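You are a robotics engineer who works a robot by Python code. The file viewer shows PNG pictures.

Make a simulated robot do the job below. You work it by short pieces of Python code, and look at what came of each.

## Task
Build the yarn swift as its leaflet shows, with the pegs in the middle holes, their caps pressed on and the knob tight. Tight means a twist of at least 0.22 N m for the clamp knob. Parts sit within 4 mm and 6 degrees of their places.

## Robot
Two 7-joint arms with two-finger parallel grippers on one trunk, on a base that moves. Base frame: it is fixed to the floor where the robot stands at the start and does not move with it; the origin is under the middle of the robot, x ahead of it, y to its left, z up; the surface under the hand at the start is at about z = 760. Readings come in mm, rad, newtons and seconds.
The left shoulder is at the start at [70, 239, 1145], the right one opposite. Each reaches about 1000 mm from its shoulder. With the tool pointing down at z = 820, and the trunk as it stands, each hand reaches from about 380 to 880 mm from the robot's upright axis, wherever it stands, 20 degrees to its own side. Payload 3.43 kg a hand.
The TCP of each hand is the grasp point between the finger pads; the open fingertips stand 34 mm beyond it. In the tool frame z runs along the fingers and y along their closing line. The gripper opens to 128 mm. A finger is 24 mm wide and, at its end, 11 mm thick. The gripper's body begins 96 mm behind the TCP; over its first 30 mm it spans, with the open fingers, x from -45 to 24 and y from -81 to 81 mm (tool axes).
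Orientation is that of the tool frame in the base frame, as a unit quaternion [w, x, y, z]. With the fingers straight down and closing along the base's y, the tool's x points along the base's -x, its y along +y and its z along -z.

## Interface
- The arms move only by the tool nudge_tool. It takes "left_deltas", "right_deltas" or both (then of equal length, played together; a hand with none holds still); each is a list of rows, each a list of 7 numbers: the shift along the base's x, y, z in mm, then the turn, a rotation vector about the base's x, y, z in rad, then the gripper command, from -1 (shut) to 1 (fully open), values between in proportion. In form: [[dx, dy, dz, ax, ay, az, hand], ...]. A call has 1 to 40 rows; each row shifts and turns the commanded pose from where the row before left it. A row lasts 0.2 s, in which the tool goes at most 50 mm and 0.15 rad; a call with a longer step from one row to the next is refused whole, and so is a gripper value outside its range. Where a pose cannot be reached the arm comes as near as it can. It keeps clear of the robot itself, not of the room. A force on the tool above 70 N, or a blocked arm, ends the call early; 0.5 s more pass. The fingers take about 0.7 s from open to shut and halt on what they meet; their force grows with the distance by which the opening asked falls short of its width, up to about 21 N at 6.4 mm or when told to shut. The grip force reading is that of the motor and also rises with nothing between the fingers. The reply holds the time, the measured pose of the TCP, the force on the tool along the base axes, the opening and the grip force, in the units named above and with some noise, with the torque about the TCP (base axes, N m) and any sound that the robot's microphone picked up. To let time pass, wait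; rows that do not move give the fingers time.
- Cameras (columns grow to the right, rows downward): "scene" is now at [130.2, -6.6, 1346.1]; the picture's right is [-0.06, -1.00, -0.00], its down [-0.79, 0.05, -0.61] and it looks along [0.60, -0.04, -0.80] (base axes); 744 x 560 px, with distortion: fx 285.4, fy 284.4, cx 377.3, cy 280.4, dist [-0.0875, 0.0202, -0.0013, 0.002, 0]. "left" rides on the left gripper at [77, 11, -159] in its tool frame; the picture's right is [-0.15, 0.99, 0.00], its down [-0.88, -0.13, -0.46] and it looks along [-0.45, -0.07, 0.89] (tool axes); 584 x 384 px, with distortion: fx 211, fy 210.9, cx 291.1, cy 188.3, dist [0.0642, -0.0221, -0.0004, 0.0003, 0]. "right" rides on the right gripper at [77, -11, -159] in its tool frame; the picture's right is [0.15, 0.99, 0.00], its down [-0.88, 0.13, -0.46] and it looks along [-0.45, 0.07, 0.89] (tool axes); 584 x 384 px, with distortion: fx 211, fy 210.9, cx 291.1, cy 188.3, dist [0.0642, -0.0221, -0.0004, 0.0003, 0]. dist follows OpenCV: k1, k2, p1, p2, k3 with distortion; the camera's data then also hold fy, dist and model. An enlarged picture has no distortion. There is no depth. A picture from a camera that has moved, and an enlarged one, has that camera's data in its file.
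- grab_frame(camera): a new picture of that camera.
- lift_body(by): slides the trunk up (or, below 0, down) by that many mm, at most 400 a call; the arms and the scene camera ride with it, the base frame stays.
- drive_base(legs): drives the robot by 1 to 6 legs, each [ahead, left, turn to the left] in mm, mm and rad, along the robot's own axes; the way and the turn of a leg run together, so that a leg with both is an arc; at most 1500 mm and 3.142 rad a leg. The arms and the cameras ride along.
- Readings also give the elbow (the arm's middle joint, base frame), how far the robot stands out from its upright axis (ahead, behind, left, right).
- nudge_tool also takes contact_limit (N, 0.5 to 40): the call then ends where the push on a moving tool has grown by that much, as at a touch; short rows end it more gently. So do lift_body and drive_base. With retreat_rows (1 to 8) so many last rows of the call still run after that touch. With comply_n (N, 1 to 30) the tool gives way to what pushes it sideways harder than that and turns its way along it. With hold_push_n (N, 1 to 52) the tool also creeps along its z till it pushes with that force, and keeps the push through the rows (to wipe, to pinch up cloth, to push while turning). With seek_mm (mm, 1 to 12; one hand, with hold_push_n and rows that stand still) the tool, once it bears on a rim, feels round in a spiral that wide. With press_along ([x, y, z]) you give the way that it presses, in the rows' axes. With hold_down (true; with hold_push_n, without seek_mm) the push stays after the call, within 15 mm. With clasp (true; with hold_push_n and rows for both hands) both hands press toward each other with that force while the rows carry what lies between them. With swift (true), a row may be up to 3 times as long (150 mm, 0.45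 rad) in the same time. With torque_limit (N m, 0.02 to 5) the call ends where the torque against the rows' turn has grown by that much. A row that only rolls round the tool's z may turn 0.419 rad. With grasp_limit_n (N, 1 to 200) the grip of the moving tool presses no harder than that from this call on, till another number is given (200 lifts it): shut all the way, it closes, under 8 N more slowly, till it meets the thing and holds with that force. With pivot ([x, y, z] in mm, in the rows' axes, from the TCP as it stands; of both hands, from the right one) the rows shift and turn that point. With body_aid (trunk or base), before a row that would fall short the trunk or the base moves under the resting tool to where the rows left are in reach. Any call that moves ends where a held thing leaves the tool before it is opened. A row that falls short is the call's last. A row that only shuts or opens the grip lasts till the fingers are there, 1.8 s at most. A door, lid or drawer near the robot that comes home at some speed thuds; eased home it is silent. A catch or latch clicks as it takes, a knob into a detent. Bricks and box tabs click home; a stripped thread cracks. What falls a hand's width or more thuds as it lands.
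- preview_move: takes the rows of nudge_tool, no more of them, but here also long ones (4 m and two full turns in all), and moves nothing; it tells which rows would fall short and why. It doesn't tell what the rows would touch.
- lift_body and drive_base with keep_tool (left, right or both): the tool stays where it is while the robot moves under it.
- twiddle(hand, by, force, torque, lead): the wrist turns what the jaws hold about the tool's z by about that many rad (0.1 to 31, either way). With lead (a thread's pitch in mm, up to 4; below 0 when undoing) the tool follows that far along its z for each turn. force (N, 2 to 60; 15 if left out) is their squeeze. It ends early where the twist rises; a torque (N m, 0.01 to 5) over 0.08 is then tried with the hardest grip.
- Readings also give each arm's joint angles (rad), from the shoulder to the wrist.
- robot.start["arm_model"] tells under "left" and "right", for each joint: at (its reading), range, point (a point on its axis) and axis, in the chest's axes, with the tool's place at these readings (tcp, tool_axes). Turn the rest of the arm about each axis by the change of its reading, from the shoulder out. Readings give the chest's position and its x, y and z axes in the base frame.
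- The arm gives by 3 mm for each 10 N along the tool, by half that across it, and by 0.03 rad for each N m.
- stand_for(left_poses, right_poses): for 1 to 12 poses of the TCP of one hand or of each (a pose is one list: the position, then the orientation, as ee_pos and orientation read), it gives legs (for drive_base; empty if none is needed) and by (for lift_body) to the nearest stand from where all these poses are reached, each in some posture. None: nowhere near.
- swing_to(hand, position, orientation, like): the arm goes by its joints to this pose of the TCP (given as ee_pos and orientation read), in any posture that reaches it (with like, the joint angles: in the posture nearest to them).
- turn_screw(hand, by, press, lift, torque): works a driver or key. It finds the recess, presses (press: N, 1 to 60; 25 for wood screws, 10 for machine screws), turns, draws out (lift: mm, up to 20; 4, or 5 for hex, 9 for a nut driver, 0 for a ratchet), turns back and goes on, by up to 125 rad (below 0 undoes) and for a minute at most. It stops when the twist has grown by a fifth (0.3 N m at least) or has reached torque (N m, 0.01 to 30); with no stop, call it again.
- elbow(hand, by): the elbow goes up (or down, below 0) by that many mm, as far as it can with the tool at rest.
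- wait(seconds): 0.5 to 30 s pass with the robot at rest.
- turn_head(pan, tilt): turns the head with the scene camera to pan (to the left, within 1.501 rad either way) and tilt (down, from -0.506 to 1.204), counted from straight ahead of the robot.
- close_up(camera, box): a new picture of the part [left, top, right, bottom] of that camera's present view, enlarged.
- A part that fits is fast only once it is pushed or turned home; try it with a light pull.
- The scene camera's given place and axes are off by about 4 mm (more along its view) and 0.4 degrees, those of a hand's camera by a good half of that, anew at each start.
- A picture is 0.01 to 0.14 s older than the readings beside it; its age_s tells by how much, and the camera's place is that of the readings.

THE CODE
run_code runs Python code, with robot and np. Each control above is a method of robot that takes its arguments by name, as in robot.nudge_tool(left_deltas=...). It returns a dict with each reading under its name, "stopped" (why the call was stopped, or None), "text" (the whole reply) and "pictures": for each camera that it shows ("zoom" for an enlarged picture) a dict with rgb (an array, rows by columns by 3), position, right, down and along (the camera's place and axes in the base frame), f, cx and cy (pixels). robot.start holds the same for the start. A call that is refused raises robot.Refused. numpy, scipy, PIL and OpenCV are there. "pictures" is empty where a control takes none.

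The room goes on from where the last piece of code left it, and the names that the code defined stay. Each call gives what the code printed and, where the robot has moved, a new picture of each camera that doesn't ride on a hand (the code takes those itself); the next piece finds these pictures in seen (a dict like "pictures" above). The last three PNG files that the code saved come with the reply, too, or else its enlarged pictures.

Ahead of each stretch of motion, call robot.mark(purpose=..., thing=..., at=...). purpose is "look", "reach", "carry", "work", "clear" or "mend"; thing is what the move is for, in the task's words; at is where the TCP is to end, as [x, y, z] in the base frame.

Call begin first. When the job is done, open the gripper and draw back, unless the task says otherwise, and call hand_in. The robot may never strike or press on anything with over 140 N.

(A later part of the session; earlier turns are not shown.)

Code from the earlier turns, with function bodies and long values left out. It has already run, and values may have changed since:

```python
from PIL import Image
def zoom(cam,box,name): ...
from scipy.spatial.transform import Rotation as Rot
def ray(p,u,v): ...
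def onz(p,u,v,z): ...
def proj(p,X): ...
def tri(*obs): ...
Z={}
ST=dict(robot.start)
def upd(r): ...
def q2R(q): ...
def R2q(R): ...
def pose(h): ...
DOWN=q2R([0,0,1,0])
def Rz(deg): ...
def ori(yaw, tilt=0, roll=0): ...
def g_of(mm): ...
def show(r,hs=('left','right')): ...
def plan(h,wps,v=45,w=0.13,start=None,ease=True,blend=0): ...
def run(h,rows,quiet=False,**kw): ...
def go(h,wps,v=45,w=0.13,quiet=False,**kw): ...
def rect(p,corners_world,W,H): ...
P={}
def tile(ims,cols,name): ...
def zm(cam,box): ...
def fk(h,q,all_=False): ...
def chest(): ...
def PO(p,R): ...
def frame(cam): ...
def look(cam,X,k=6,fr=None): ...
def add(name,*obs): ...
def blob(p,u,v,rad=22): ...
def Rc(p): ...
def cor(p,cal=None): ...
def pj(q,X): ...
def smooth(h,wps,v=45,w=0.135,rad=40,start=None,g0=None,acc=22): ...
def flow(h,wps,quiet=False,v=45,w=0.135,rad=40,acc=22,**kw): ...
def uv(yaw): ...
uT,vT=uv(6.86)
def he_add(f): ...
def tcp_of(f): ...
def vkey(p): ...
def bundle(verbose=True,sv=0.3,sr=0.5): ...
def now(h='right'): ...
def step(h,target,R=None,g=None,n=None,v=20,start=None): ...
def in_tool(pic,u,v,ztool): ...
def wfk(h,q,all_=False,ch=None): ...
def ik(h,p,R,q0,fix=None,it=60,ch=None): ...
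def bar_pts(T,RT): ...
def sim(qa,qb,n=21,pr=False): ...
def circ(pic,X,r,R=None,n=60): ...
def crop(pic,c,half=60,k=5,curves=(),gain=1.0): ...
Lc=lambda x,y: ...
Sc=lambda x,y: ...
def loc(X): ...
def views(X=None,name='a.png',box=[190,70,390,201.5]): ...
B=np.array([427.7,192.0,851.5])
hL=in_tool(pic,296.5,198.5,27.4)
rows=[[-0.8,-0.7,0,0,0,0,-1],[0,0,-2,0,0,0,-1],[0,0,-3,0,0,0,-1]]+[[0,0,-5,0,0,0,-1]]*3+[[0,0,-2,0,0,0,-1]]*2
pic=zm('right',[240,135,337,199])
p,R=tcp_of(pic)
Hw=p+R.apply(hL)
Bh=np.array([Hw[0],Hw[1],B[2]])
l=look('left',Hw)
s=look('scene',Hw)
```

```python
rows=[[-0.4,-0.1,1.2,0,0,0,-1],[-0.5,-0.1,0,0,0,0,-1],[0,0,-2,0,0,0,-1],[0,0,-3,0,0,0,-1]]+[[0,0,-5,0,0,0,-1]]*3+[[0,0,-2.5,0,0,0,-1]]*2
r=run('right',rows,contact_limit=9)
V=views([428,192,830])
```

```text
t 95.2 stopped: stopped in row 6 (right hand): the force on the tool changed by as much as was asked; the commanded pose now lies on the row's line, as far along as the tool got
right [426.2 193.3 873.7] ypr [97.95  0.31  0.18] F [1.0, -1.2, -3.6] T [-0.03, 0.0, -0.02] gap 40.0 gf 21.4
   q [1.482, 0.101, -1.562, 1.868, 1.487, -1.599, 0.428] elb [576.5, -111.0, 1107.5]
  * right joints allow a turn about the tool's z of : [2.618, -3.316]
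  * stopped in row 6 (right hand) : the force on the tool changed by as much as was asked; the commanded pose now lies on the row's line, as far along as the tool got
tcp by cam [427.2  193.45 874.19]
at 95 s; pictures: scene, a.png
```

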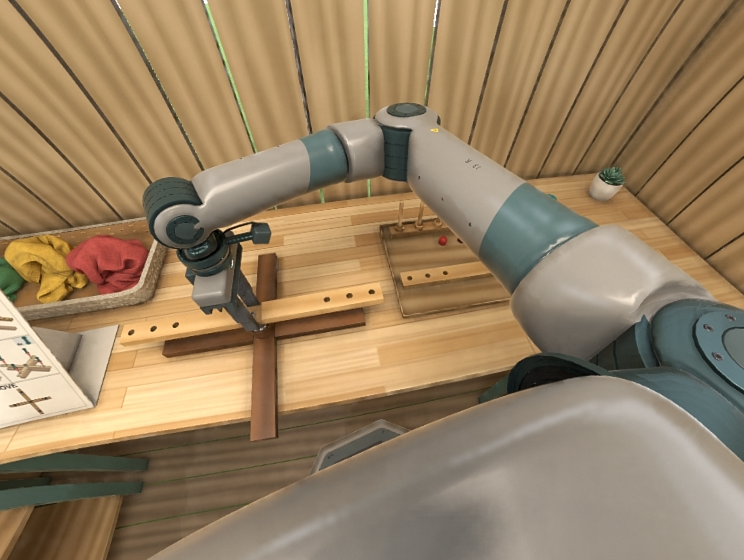

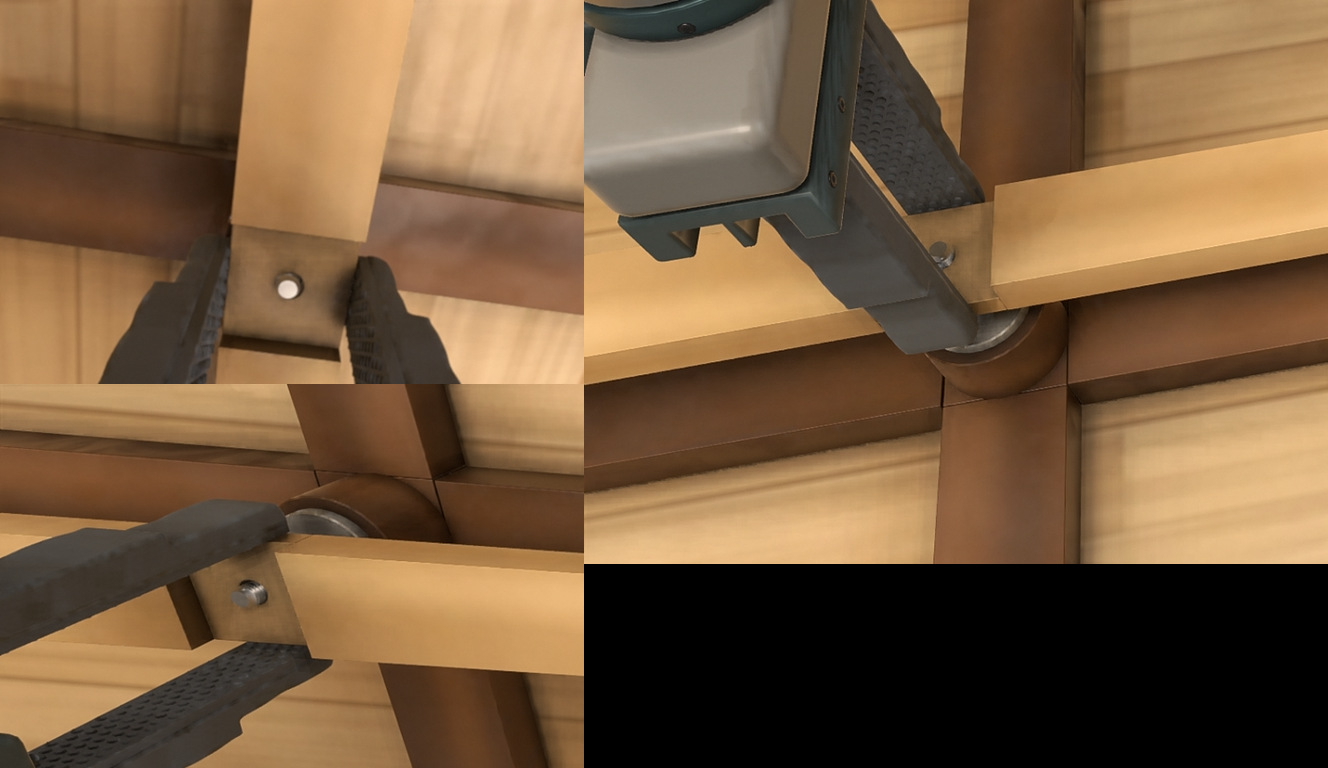

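```python
pic=zm('right',[240,135,337,199]);p,R=tcp_of(pic);Hw=p+R.apply(hL);print(p,Hw)
Bh=np.array([Hw[0],Hw[1],B[2]])
l=look('left',Hw);s=look('scene',Hw)
tile([crop(pic,(296,200),gain=1.3),crop(pic,(296,200),curves=[(circ(pic,Hw,4.7),(0,255,0)),(circ(pic,Bh,3.0),(0,0,255))],gain=1.3),crop(l,pj(cor(l),Hw),half=30,k=10,gain=1.4),crop(s,pj(cor(s),Hw),half=30,k=10,gain=1.4)],2,'a.png')
Image.fromarray(crop(Z['L13'],(240,222),half=50,k=8)).save('b.png')
```

```text
[427.2  193.45 874.19] [427.67 191.7  846.8 ]
at 95 s; pictures: a.png, b.png
```

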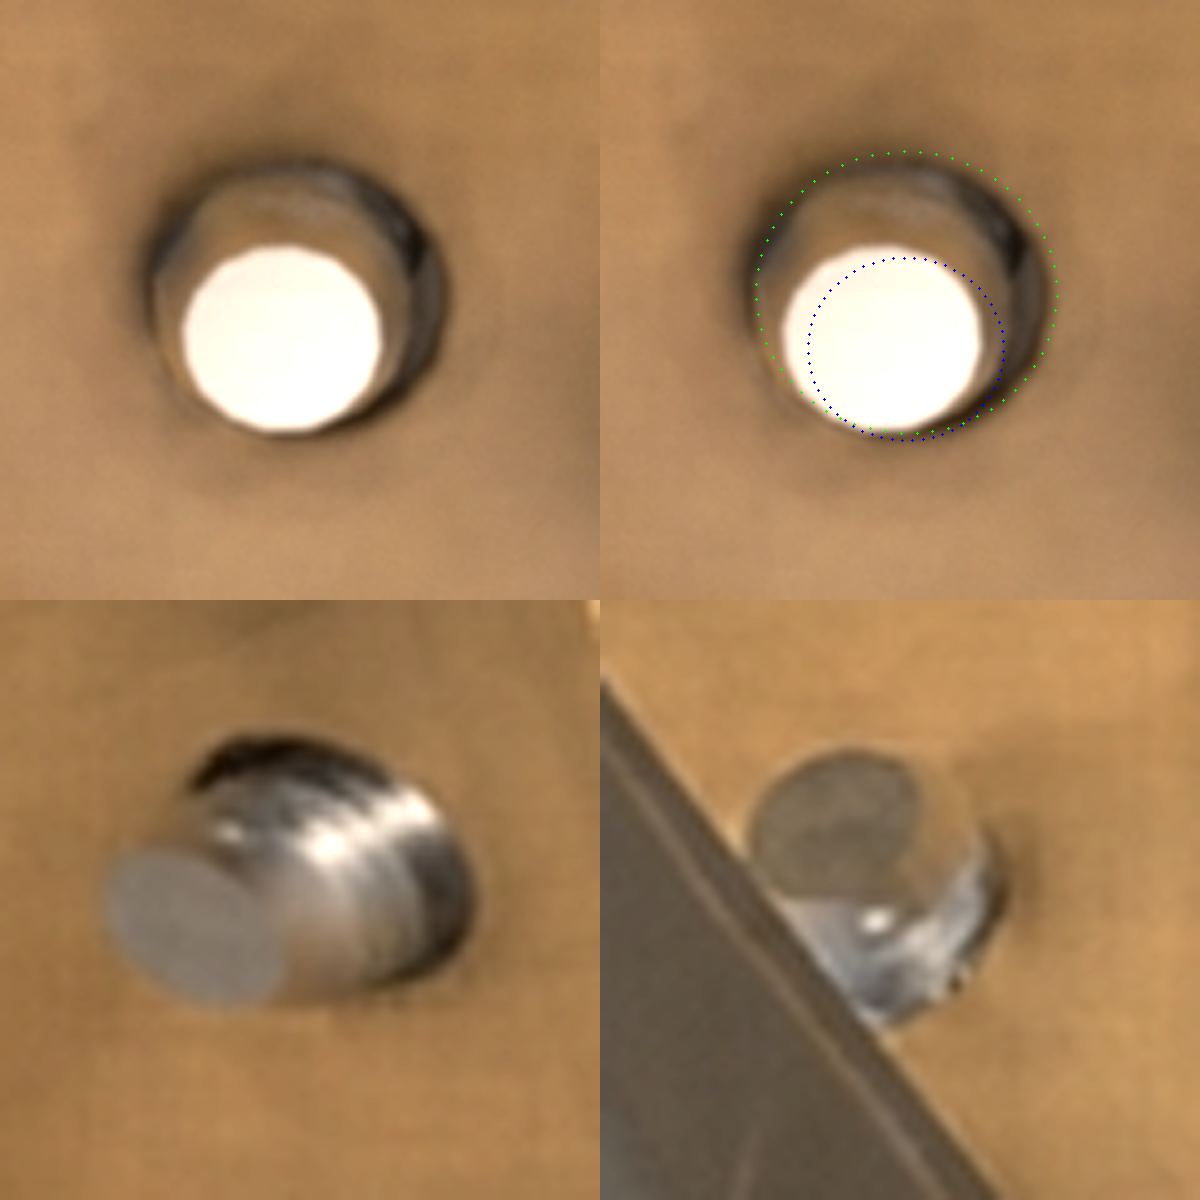

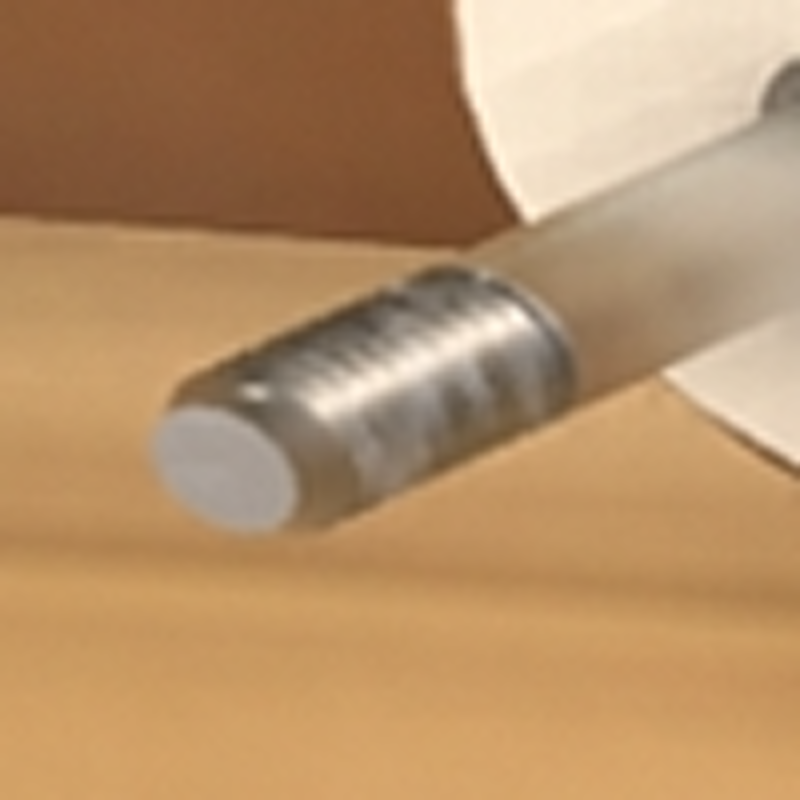

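```python
rows=[[0.22,-0.2,-0.35,0,0,0,-1]]*4+[[0,0,-1,0,0,0,-1],[0,0,-3,0,0,0,-1]]+[[0,0,-5,0,0,0,-1]]*3+[[0,0,-1.5,0,0,0,-1]]*2
r=run('right',rows,contact_limit=10)
V=views([428,192,830])
```

```text
t 97.3 stopped: stopped in row 8 (right hand): the force on the tool changed by as much as was asked; the commanded pose now lies on the row's line, as far along as the tool got
right [427.4 194.  873.1] ypr [97.95  0.31  0.18] F [-0.2, 0.6, -2.8] T [-0.04, -0.02, 0.0] gap 40.0 gf 21.1
   q [1.48, 0.105, -1.562, 1.868, 1.485, -1.599, 0.424] elb [576.9, -112.4, 1101.5]
  * right joints allow a turn about the tool's z of : [2.618, -3.316]
  * stopped in row 8 (right hand) : the force on the tool changed by as much as was asked; the commanded pose now lies on the row's line, as far along as the tool got
tcp by cam [427.53 194.1  873.54]
at 97 s; pictures: scene, a.png
```

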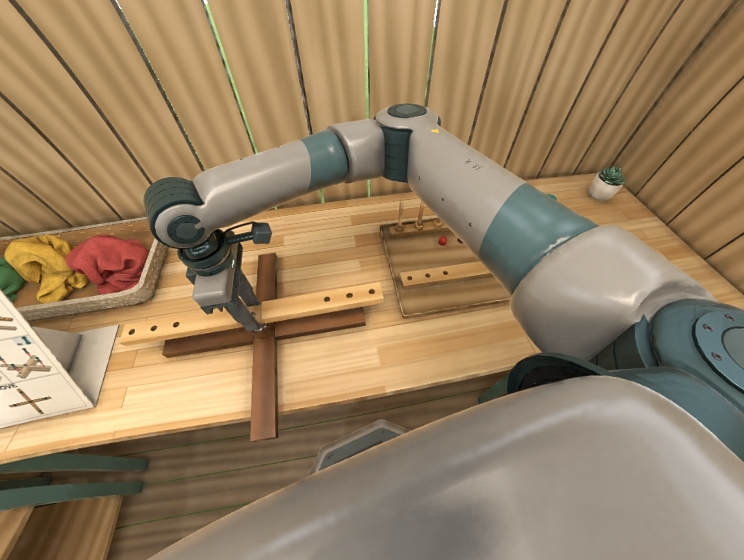

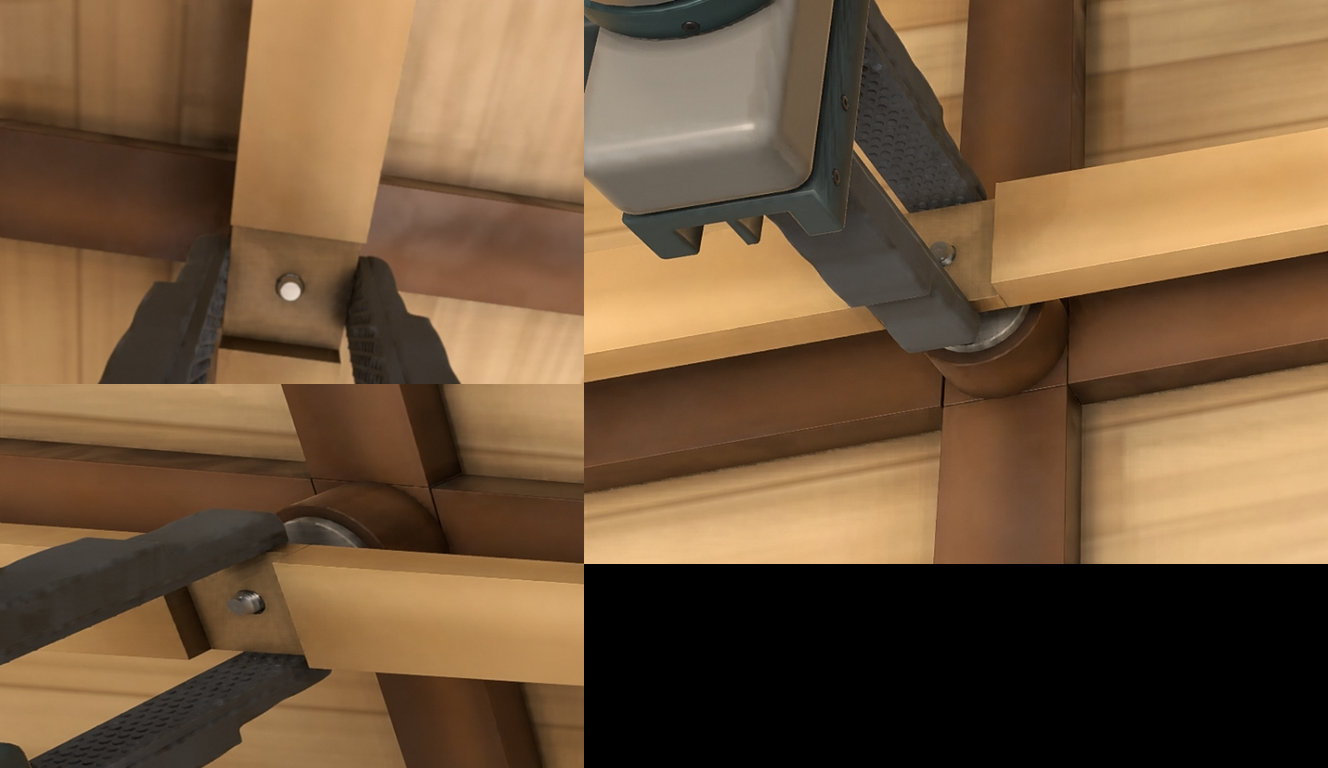

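```python
pic=zm('right',[240,135,337,199]);p,R=tcp_of(pic);Hw=p+R.apply(hL);print(p,Hw)
l=look('left',Hw);s=look('scene',Hw)
def avg(cam,box,n=4):
    ps=[zm(cam,box) for i in range(n)];q=dict(ps[0]);q['rgb']=np.mean([x['rgb'].astype(float) for x in ps],0).astype(np.uint8);return q
cl_,cs_=pj(cor(l),Hw).astype(int),pj(cor(s),Hw).astype(int);print(cl_,cs_)
tile([crop(pic,(296,200),gain=1.3),crop(pic,(296,200),half=150,k=2,gain=1.3),crop(l,cl_,half=30,k=10,gain=1.4),crop(s,cs_,half=30,k=10,gain=1.4)],2,'a.png')
```

```text
[427.53 194.1  873.54] [427.98 192.43 846.15]
[290 196] [377 279]
at 97 s; pictures: a.png
```

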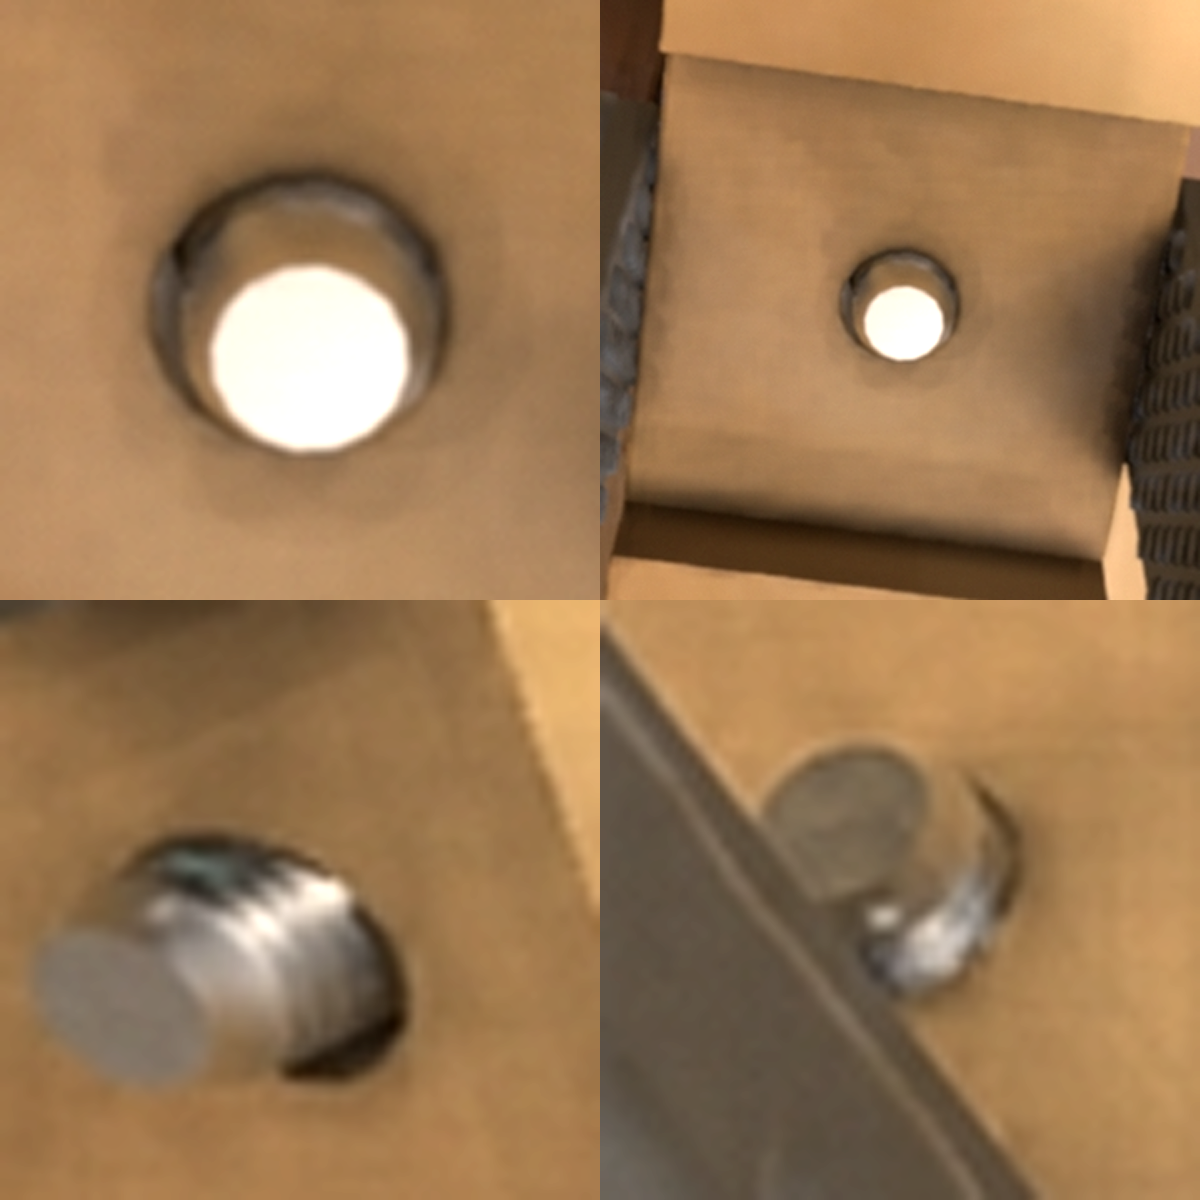

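```python
def bolt_off():
    pic=zm('right',[240,135,337,199]);he_add(pic);p,R=tcp_of(pic)
    g=pic['rgb'].astype(float).min(2)[165:245,256:336];m=g>(g.max()+np.median(g))/2;ys,xs=np.nonzero(m);u,v=xs.mean()+256,ys.mean()+165
    Hw=p+R.apply(in_tool(pic,295.6,201.2,27.0));zt=(p[2]+ST['right_ee_pos'][2])/2;Bo=onz(cor(pic),u,v,851.5+p[2]-zt)
    print('bolt px',round(u,1),round(v,1),'tcp',p,'offset',Bo-Hw);return pic,Bo-Hw
pic,d=bolt_off()
r=run('right',[[-0.1,-0.6,0.7,0,0,0,-1],[0,-0.5,0,0,0,0,-1]])
pic2,d=bolt_off();tile([crop(pic,(296,200),gain=1.3),crop(pic2,(296,200),gain=1.3)],2,'a.png')
```

```text
bolt px 297.6 211.4 tcp [427.52 194.09 873.53] offset [-0.22 -0.46  5.18]
t 98.1 stopped: None
right [426.6 192.  874.9] ypr [97.87 -0.09  0.08] F [-0.1, 2.4, -2.8] T [0.1, -0.01, 0.01] gap 40.0 gf 20.8
   q [1.48, 0.11, -1.56, 1.878, 1.482, -1.595, 0.428] elb [577.5, -111.7, 1104.3]
  * right joints allow a turn about the tool's z of : [2.618, -3.316]
bolt px 297.1 215.3 tcp [427.18 192.5  874.93] offset [-0.5   0.79  3.58]
at 98 s; pictures: scene, a.png
```

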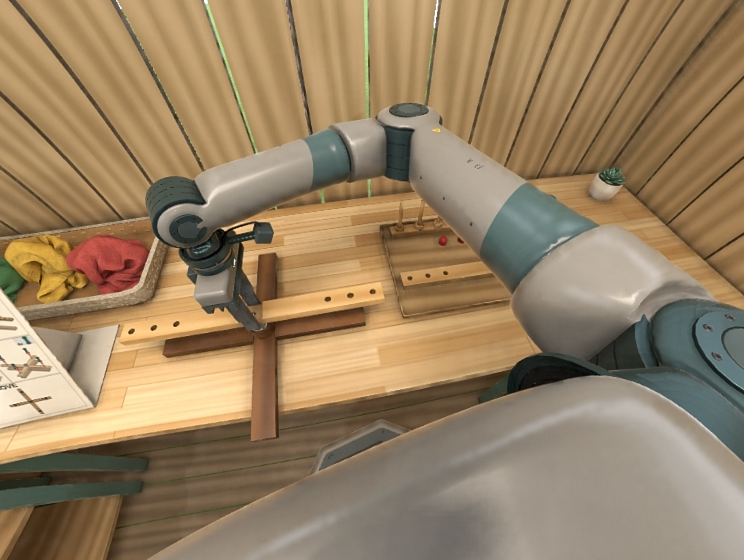

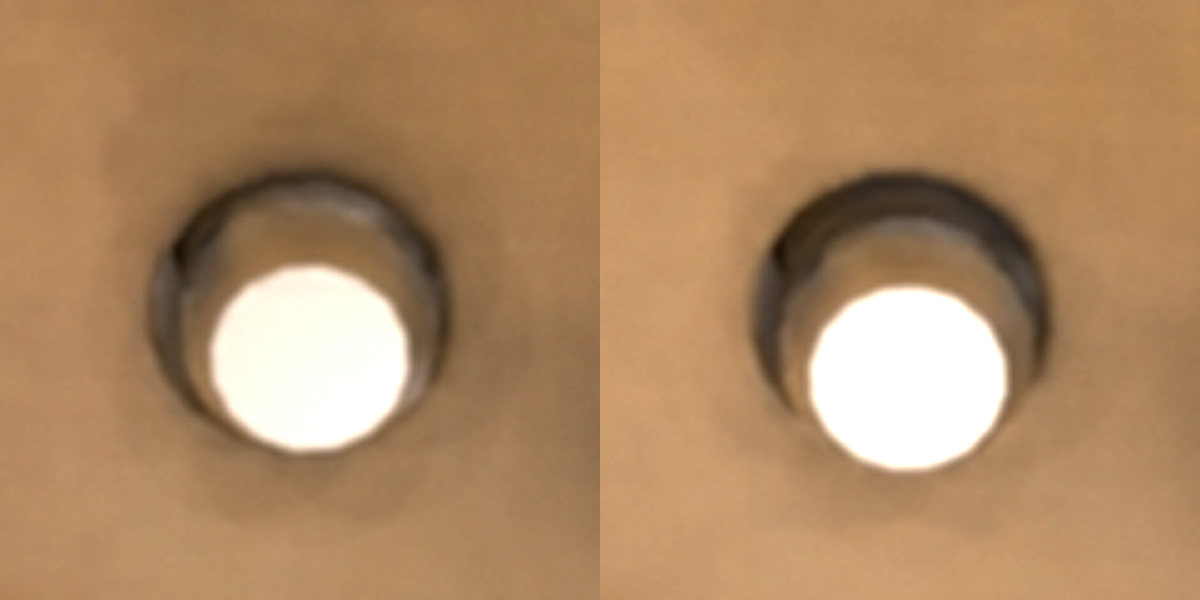

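```python
r=run('right',[[0,0,0,0,0,0,-1]]*5,hold_push_n=6,seek_mm=1.5)
print(r['text'][-600:])
V=views([428,192,830])
```

```text
t 114.8 stopped: stopped in row 5 (right hand): it sank and bears again, or is held from two sides; the commanded pose is now the measured one
right [428.  193.8 850.3] ypr [98.45  2.22  0.81] F [-0.5, -0.3, -2.3] T [0.09, 0.02, -0.02] gap 40.0 gf 21.4
   q [1.442, 0.089, -1.581, 1.833, 1.464, -1.611, 0.394] elb [573.7, -106.6, 1087.4]
  * left_mean force : [0.06, 0.03, 0.03]
  * right_mean force : [0.21, 1.51, 2.78]
  * right joints allow a turn about the tool's z of : [2.618, -3.316]
  * the right tool went since the first touch : [0.6, 1.4, -22.7]
  * stopped in row 5 (right hand) : it sank and bears again, or is held from two sides; the commanded pose is now the measured one
1.464, -1.611, 0.394]
right_elbow: [573.7, -106.6, 1087.4]
right joints allow a turn about the tool's z of: [2.618, -3.316]
the right tool went since the first touch: [0.6, 1.4, -22.7]
trunk travel left (down, up): [-625.0, 315.0]
robot x, y, heading: [19.1, -59.6, 0.372]
stands out: [567.0, 299.0, 728.0, 312.0]
chest position: [25.3, -53.1, 1144.8]
chest axes: [[0.9322, 0.3618, -0.0037], [-0.3618, 0.9322, -0.0023], [0.0026, 0.0035, 1.0]]
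head pan, tilt: [-0.422, 0.949]
stopped in row 5 (right hand): it sank and bears again, or is held from two sides; the commanded pose is now the measured one
tcp by cam [427.51 193.48 850.33]
at 115 s; pictures: scene, a.png
```

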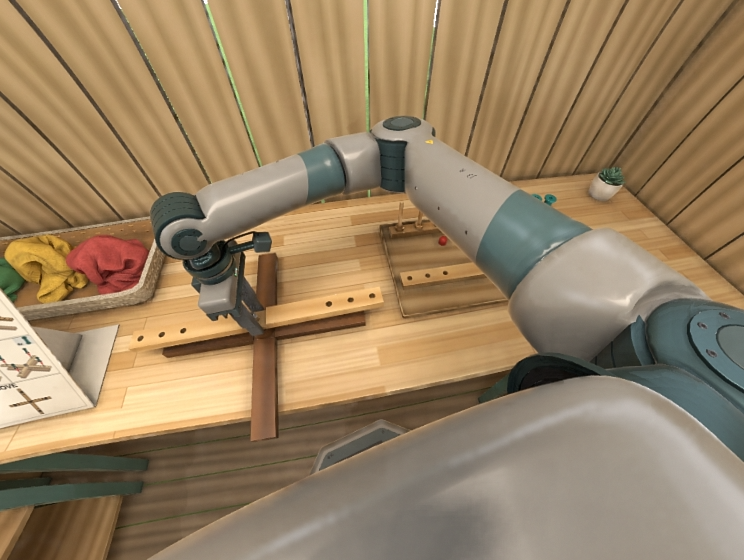

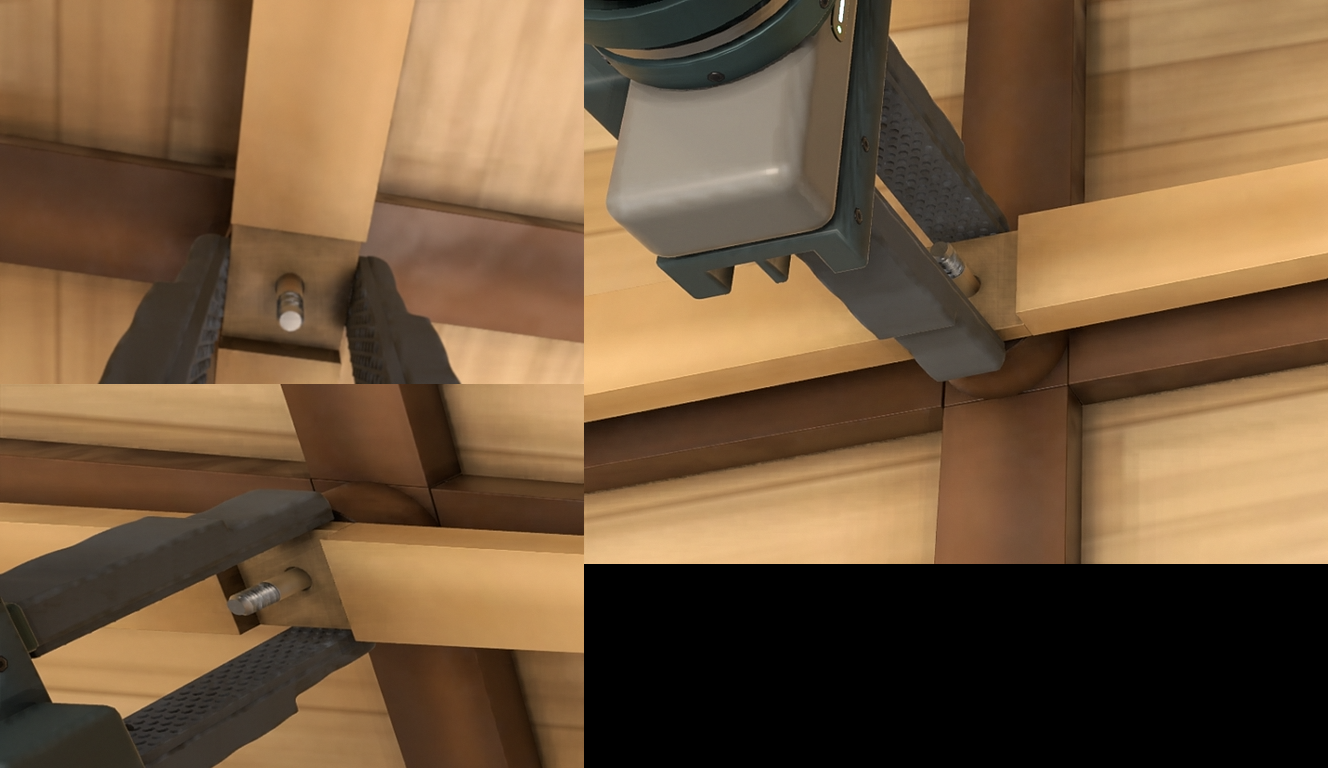

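```python
f,p,R=now();p2,R2_=pose('right');Rm=Rot.concatenate([R,R2_]).mean()
rv=(ori(97.73)*Rm.inv()).as_rotvec();piv=[float(x) for x in R.apply([1.5,-0.3,35])]
r=run('right',[[0,0,0,*map(float,rv/2),-1],[0,0,-0.3,*map(float,rv/2),-1]],pivot=piv)
robot.mark(purpose='clear',thing='lower arm',at=[428,193,905])
r=run('right',[[0,0,0,0,0,0,g_of(42)],[0,0,0,0,0,0,g_of(52)],[0,0,2,0,0,0,g_of(52)]],quiet=True)
p,R=pose('right');G=P['hu']+36.5*uT;G[2]=800.5
robot.mark(purpose='reach',thing='upper arm',at=G.tolist())
r=flow('right',[(p+[0,0,70],ori(97.7),g_of(52)),([G[0]-8,G[1]+35,880],ori(96.86),g_of(50)),([G[0],G[1],835],ori(96.86),g_of(50))],rad=25,v=48,acc=18)
f,p,R=now();print(p)
Z['R15']=look('right',P['hu']);Z['L15']=look('left',[428,192,820]);Z['S15']=look('scene',[428,192,820]);Z['S15w']=zm('scene',[115,235,405,453]);Z['L15w']=zm('left',[0,70,260,241])
tile([Z['R15']['rgb'],Z['L15w']['rgb'],Z['L15']['rgb'],Z['S15']['rgb']],2,'a.png');Image.fromarray(Z['S15w']['rgb']).save('b.png');print(pj(cor(Z['R15']),P['hu']))
```

```text
t 115.8 stopped: None
right [425.7 191.7 850.5] ypr [97.54 -0.06 -0.25] F [1.6, 1.3, 0.0] T [-0.04, -0.05, -0.03] gap 40.0 gf 20.8
   q [1.435, 0.108, -1.578, 1.873, 1.428, -1.588, 0.431] elb [574.4, -115.6, 1086.2]
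  * right joints allow a turn about the tool's z of : [2.618, -3.316]
t 121.4 stopped: None
right [ 569.9 -342.4  836. ] ypr [97.13  0.09 -0.08] F [-1.0, 0.8, -0.2] T [0.01, 0.02, 0.01] gap 49.5 gf 0.0
   q [1.255, 1.482, -1.473, 2.208, 1.417, -1.412, -0.59] elb [391.2, -625.6, 1131.2]
  * right joints allow a turn about the tool's z of : [3.491, -2.269]
[ 570.15 -342.31  836.37]
[282.82 183.23]
at 121 s; pictures: scene, a.png, b.png
```

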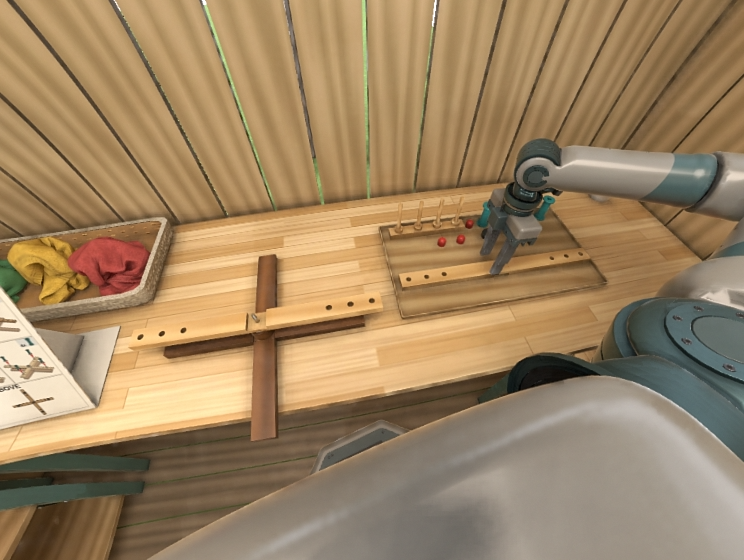

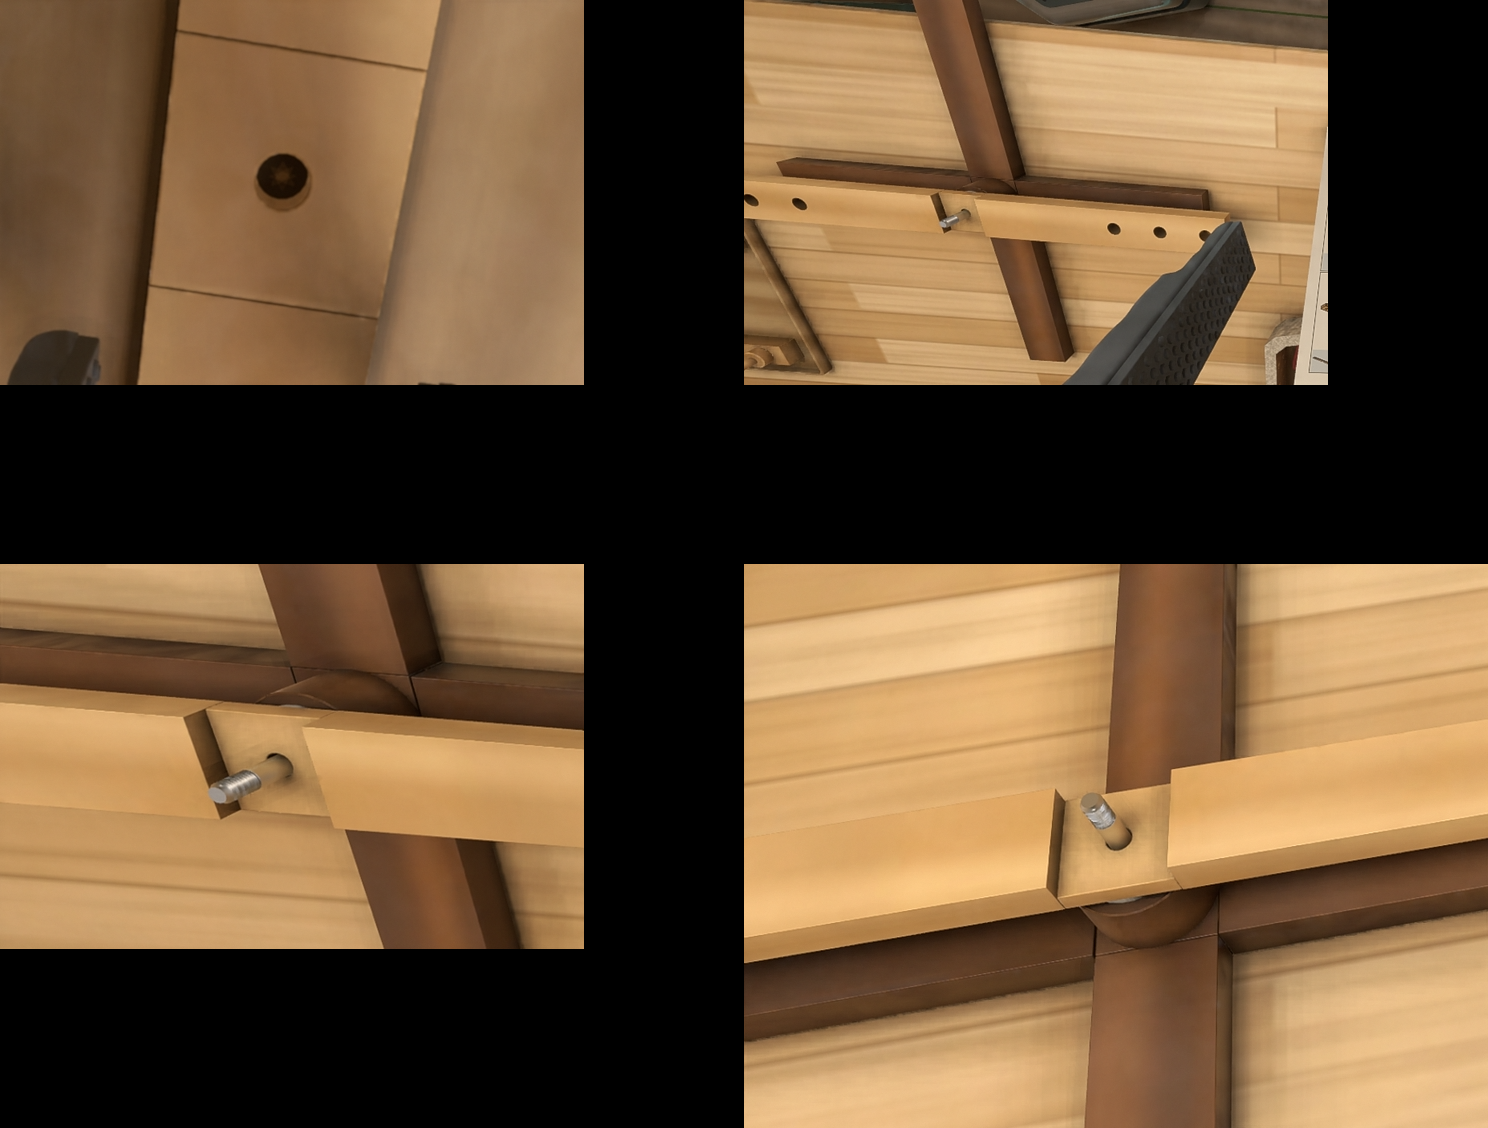

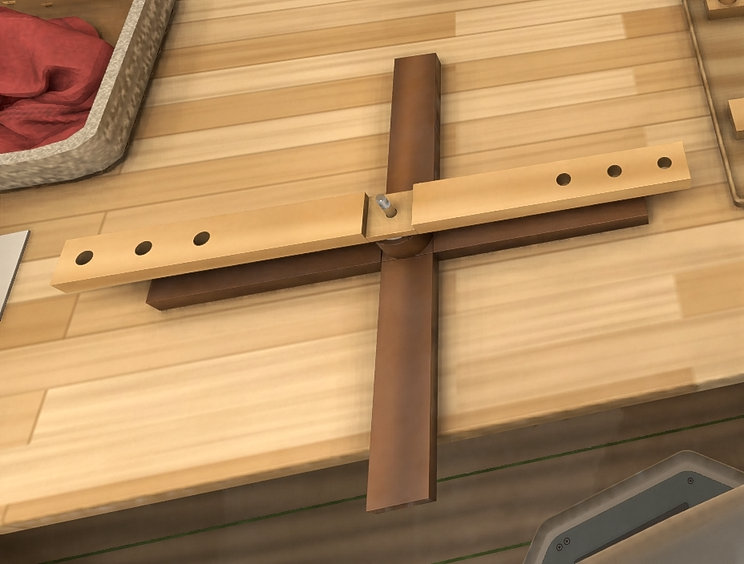

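```python
w=cor(Z['S15w']);hs=[blob(Z['S15w'],*x,rad=14) for x in((84,258),(143,248),(201,238),(563,179),(614,171),(664,162))]
wl=cor(Z['L15w'])
print('tri',tri((w,*hs[1]),(wl,1160-744,232)),tri((w,*hs[4]),(wl,751-744,200)))
X=np.array([onz(w,*x,831.5) for x in hs]);print(X,np.linalg.norm(X[0]-X[5]));d=X[:3].mean(0)-X[3:].mean(0);yawL=np.degrees(np.arctan2(-d[0],d[1]));print('lower arm yaw',yawL,X.mean(0))
a,b=onz(w,146,302,780.4),onz(w,648,216,780.4);a2,b2=onz(w,366,511,780.4),onz(w,395,58,780.4);print(a,b,a2,b2,np.degrees(np.arctan2((b2-a2)[1],(b2-a2)[0])))
print('bolt',tri((cor(Z['L15']),217,794-564),(cor(Z['S15']),1091-744,802-564)))
Hu=onz(cor(Z['R15']),283,183,780.7);print(Hu)
G=Hu+36.5*uT;G[2]=801;a=np.array([G[0],G[1],824])
rows=step('right',a,ori(96.86),n=2,start=(p,R))+step('right',G,n=3,start=(a,R))+[[0,0,0,0,0,0,-1]]
r=run('right',rows)
pic=zm('right',[249,100,346,164]);he_add(pic);p,R=tcp_of(pic);print(p);Z['R16']=pic;Image.fromarray(pic['rgb']).save('a.png')
```

```text
tri (array([401.61, 385.24, 834.09]), [0.11, 0.11]) (array([453.71,  -1.73, 833.24]), [0.2, 0.2])
[[396.96 432.41 831.5 ]
 [403.01 387.45 831.5 ]
 [408.91 342.54 831.5 ]
 [448.58  43.28 831.5 ]
 [454.52  -1.61 831.5 ]
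 [460.58 -46.49 831.5 ]] 483.10676511891864
lower arm yaw 7.5547244515368615 [428.76 192.93 831.5 ]
[376.38 407.09 780.4 ] [433.96 -29.32 780.4 ] [207.32 183.51 780.4 ] [643.11 243.59 780.4 ] 7.848965121713453
bolt (array([427.92, 191.6 , 851.87]), [0.52, 0.52])
[ 574.84 -377.63  780.7 ]
t 123.7 stopped: None
right [ 572.3 -337.6  799.7] ypr [96.65 -0.09  0.08] F [-0.2, -0.2, -0.1] T [0.1, -0.05, -0.09] gap 39.6 gf 20.8
   q [1.19, 1.454, -1.506, 2.178, 1.351, -1.34, -0.565] elb [397.8, -620.5, 1120.2]
  * right joints allow a turn about the tool's z of : [3.491, -2.443]
[ 571.72 -340.49  799.36]
at 124 s; pictures: scene, a.png
```

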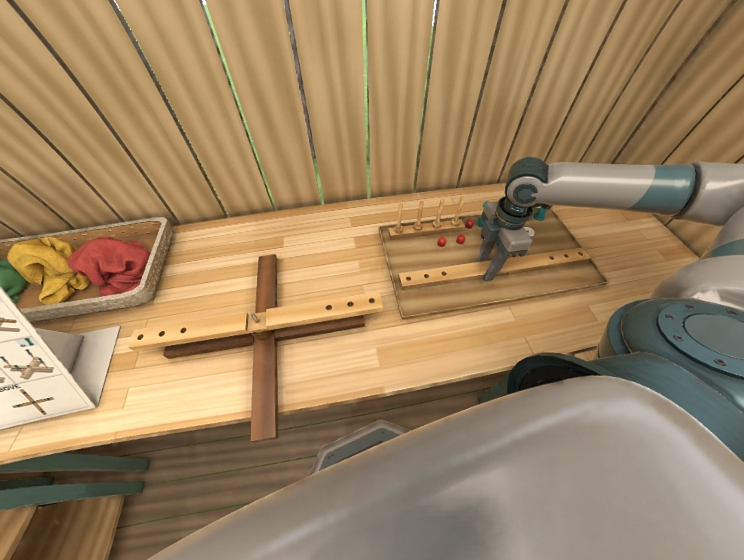

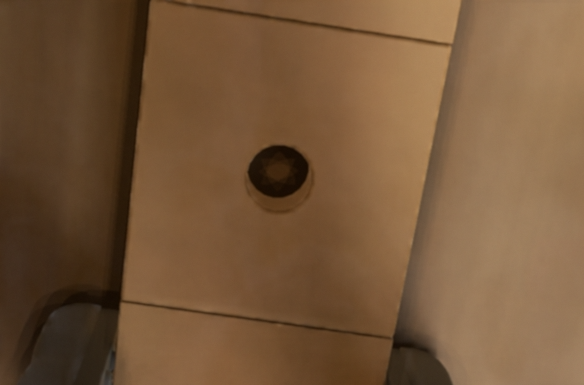

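```python
hU=in_tool(pic,279.5,178.5,18.8);print(hU)
for uv_ in((121,301),(392,337),(452,44)): print(in_tool(pic,*uv_,18.8))
B=np.array([427.8,191.8,851.7]);Rt=ori(7.55);T=B-Rt.apply([hU[0],hU[1],0]);T[2]=893
robot.mark(purpose='carry',thing='upper arm',at=[T[0],T[1],852])
r=flow('right',[(p+[0,0,60],None,-1),([575,-230,918],ori(88),-1),([560,50,920],ori(36),-1),([T[0]+18,T[1]-12,912],ori(9),-1),(T,Rt,-1)],rad=30,v=44,acc=13)
pic=zm('right',[249,100,346,164]);he_add(pic);Z['R17']=pic;V=views([428,192,845],'b.png',box=[150,30,440,220]);Image.fromarray(crop(pic,(280,170),gain=1.3)).save('a.png')
```

```text
[38.99 -0.44 18.8 ]
[ 18.69 -20.23  18.8 ]
[18.99 19.14 18.8 ]
[59.32 19.22 18.8 ]
t 128.1 stopped: None
right [465.1 197.  892.9] ypr [ 7.68 -0.43 -0.37] F [-0.7, -0.5, -3.2] T [0.02, -0.08, 0.03] gap 39.6 gf 21.1
   q [1.426, 0.127, -1.456, 1.798, 1.443, -1.702, 1.892] elb [576.4, -119.9, 1094.6]
  * right joints allow a turn about the tool's z of : [1.047, -4.887]
tcp by cam [464.35 195.56 892.9 ]
at 128 s; pictures: scene, b.png, a.png
```

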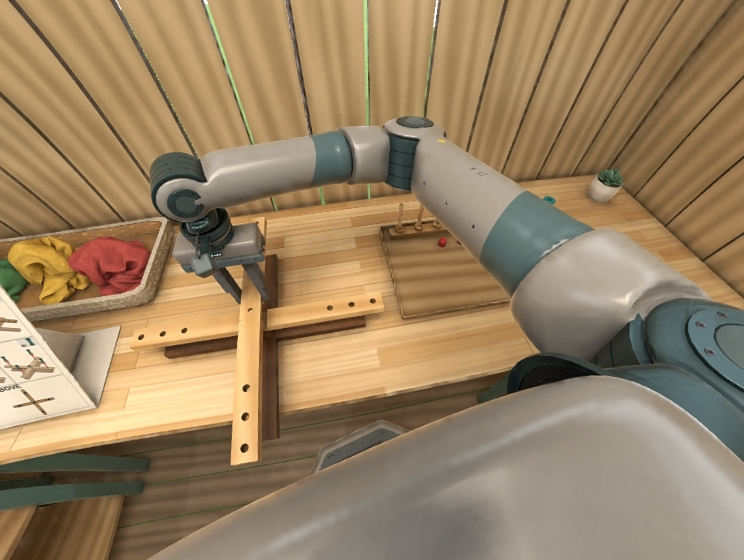

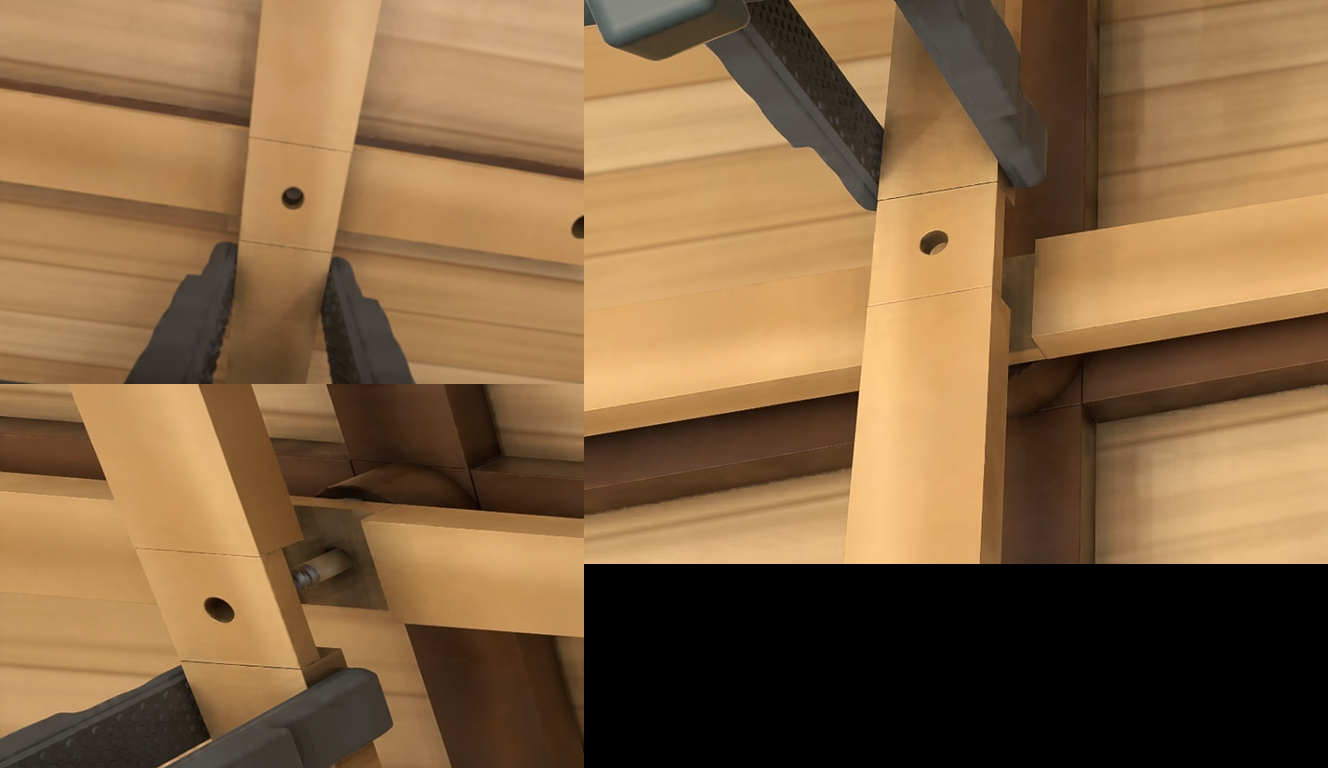

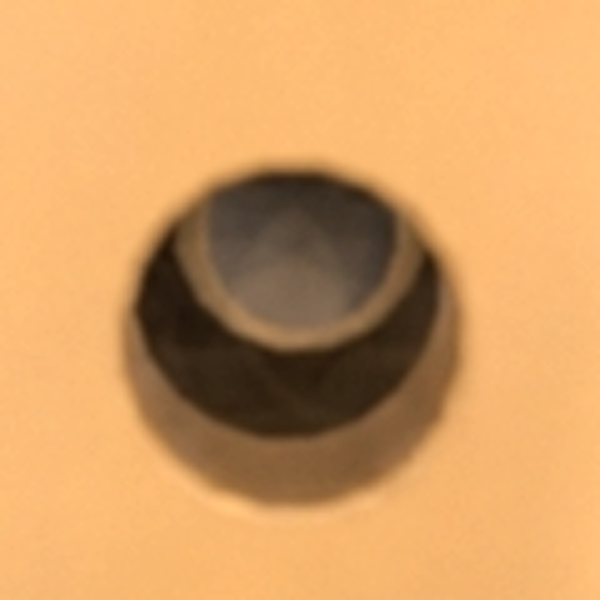

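```python
def px(c,xy,half=60,k=5): return (int(c[0])-half+(xy[0]+.5)/k-.5,int(c[1])-half+(xy[1]+.5)/k-.5)
p,R=tcp_of(pic);hU=in_tool(pic,*px((280,170),(292,335)),18.8);Hw=p+R.apply(hU);Bo=onz(cor(pic),*px((280,170),(301,234)),B[2]);print(Hw,Bo,Bo-Hw)
sn=look('scene',[240,165,874],4);ln=look('left',[240,165,874],3)
exp=[Hw-k*uv(7.55)[1] for k in(150,195,240)]
for e in exp:
    a=blob(sn,*pj(cor(sn),e),rad=24);b=blob(ln,*pj(cor(ln),e),rad=14);X,er=tri((cor(sn),*a),(cor(ln),*b));print(X,er,e)
print(tri((cor(V['s']),934-584,242),(cor(V['l']),219,610-384)))
tile([sn['rgb'],ln['rgb']],2,'a.png')
c=cor(V['r']);pts=[onz(c,*x,833.3) for x in((0,91),(248,128),(355,146),(583,180))];print(pts);d=pts[3]-pts[0];print('lower yaw by hand cam',np.degrees(np.arctan2(-d[0],d[1])),(R*DOWN.inv()).as_euler('ZYX',degrees=True))
```

```text
[425.67 189.52 873.85] [427.11 190.44 851.7 ] [  1.44   0.92 -22.15]
[277.32 170.2  874.36] [0.47, 0.47] [276.97 169.81 873.85]
[232.62 163.97 873.97] [0.28, 0.28] [232.36 163.9  873.85]
[188.12 157.11 873.04] [0.32, 0.32] [187.75 157.99 873.85]
(array([427.47, 191.36, 872.88]), [0.19, 0.19])
[array([424.62,  53.84, 833.3 ]), array([409.03, 163.58, 833.3 ]), array([402.83, 213.42, 833.3 ]), array([387.15, 323.93, 833.3 ])]
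lower yaw by hand cam 7.898944247298014 [ 7.65 -0.37 -0.3 ]
at 128 s; pictures: a.png
```

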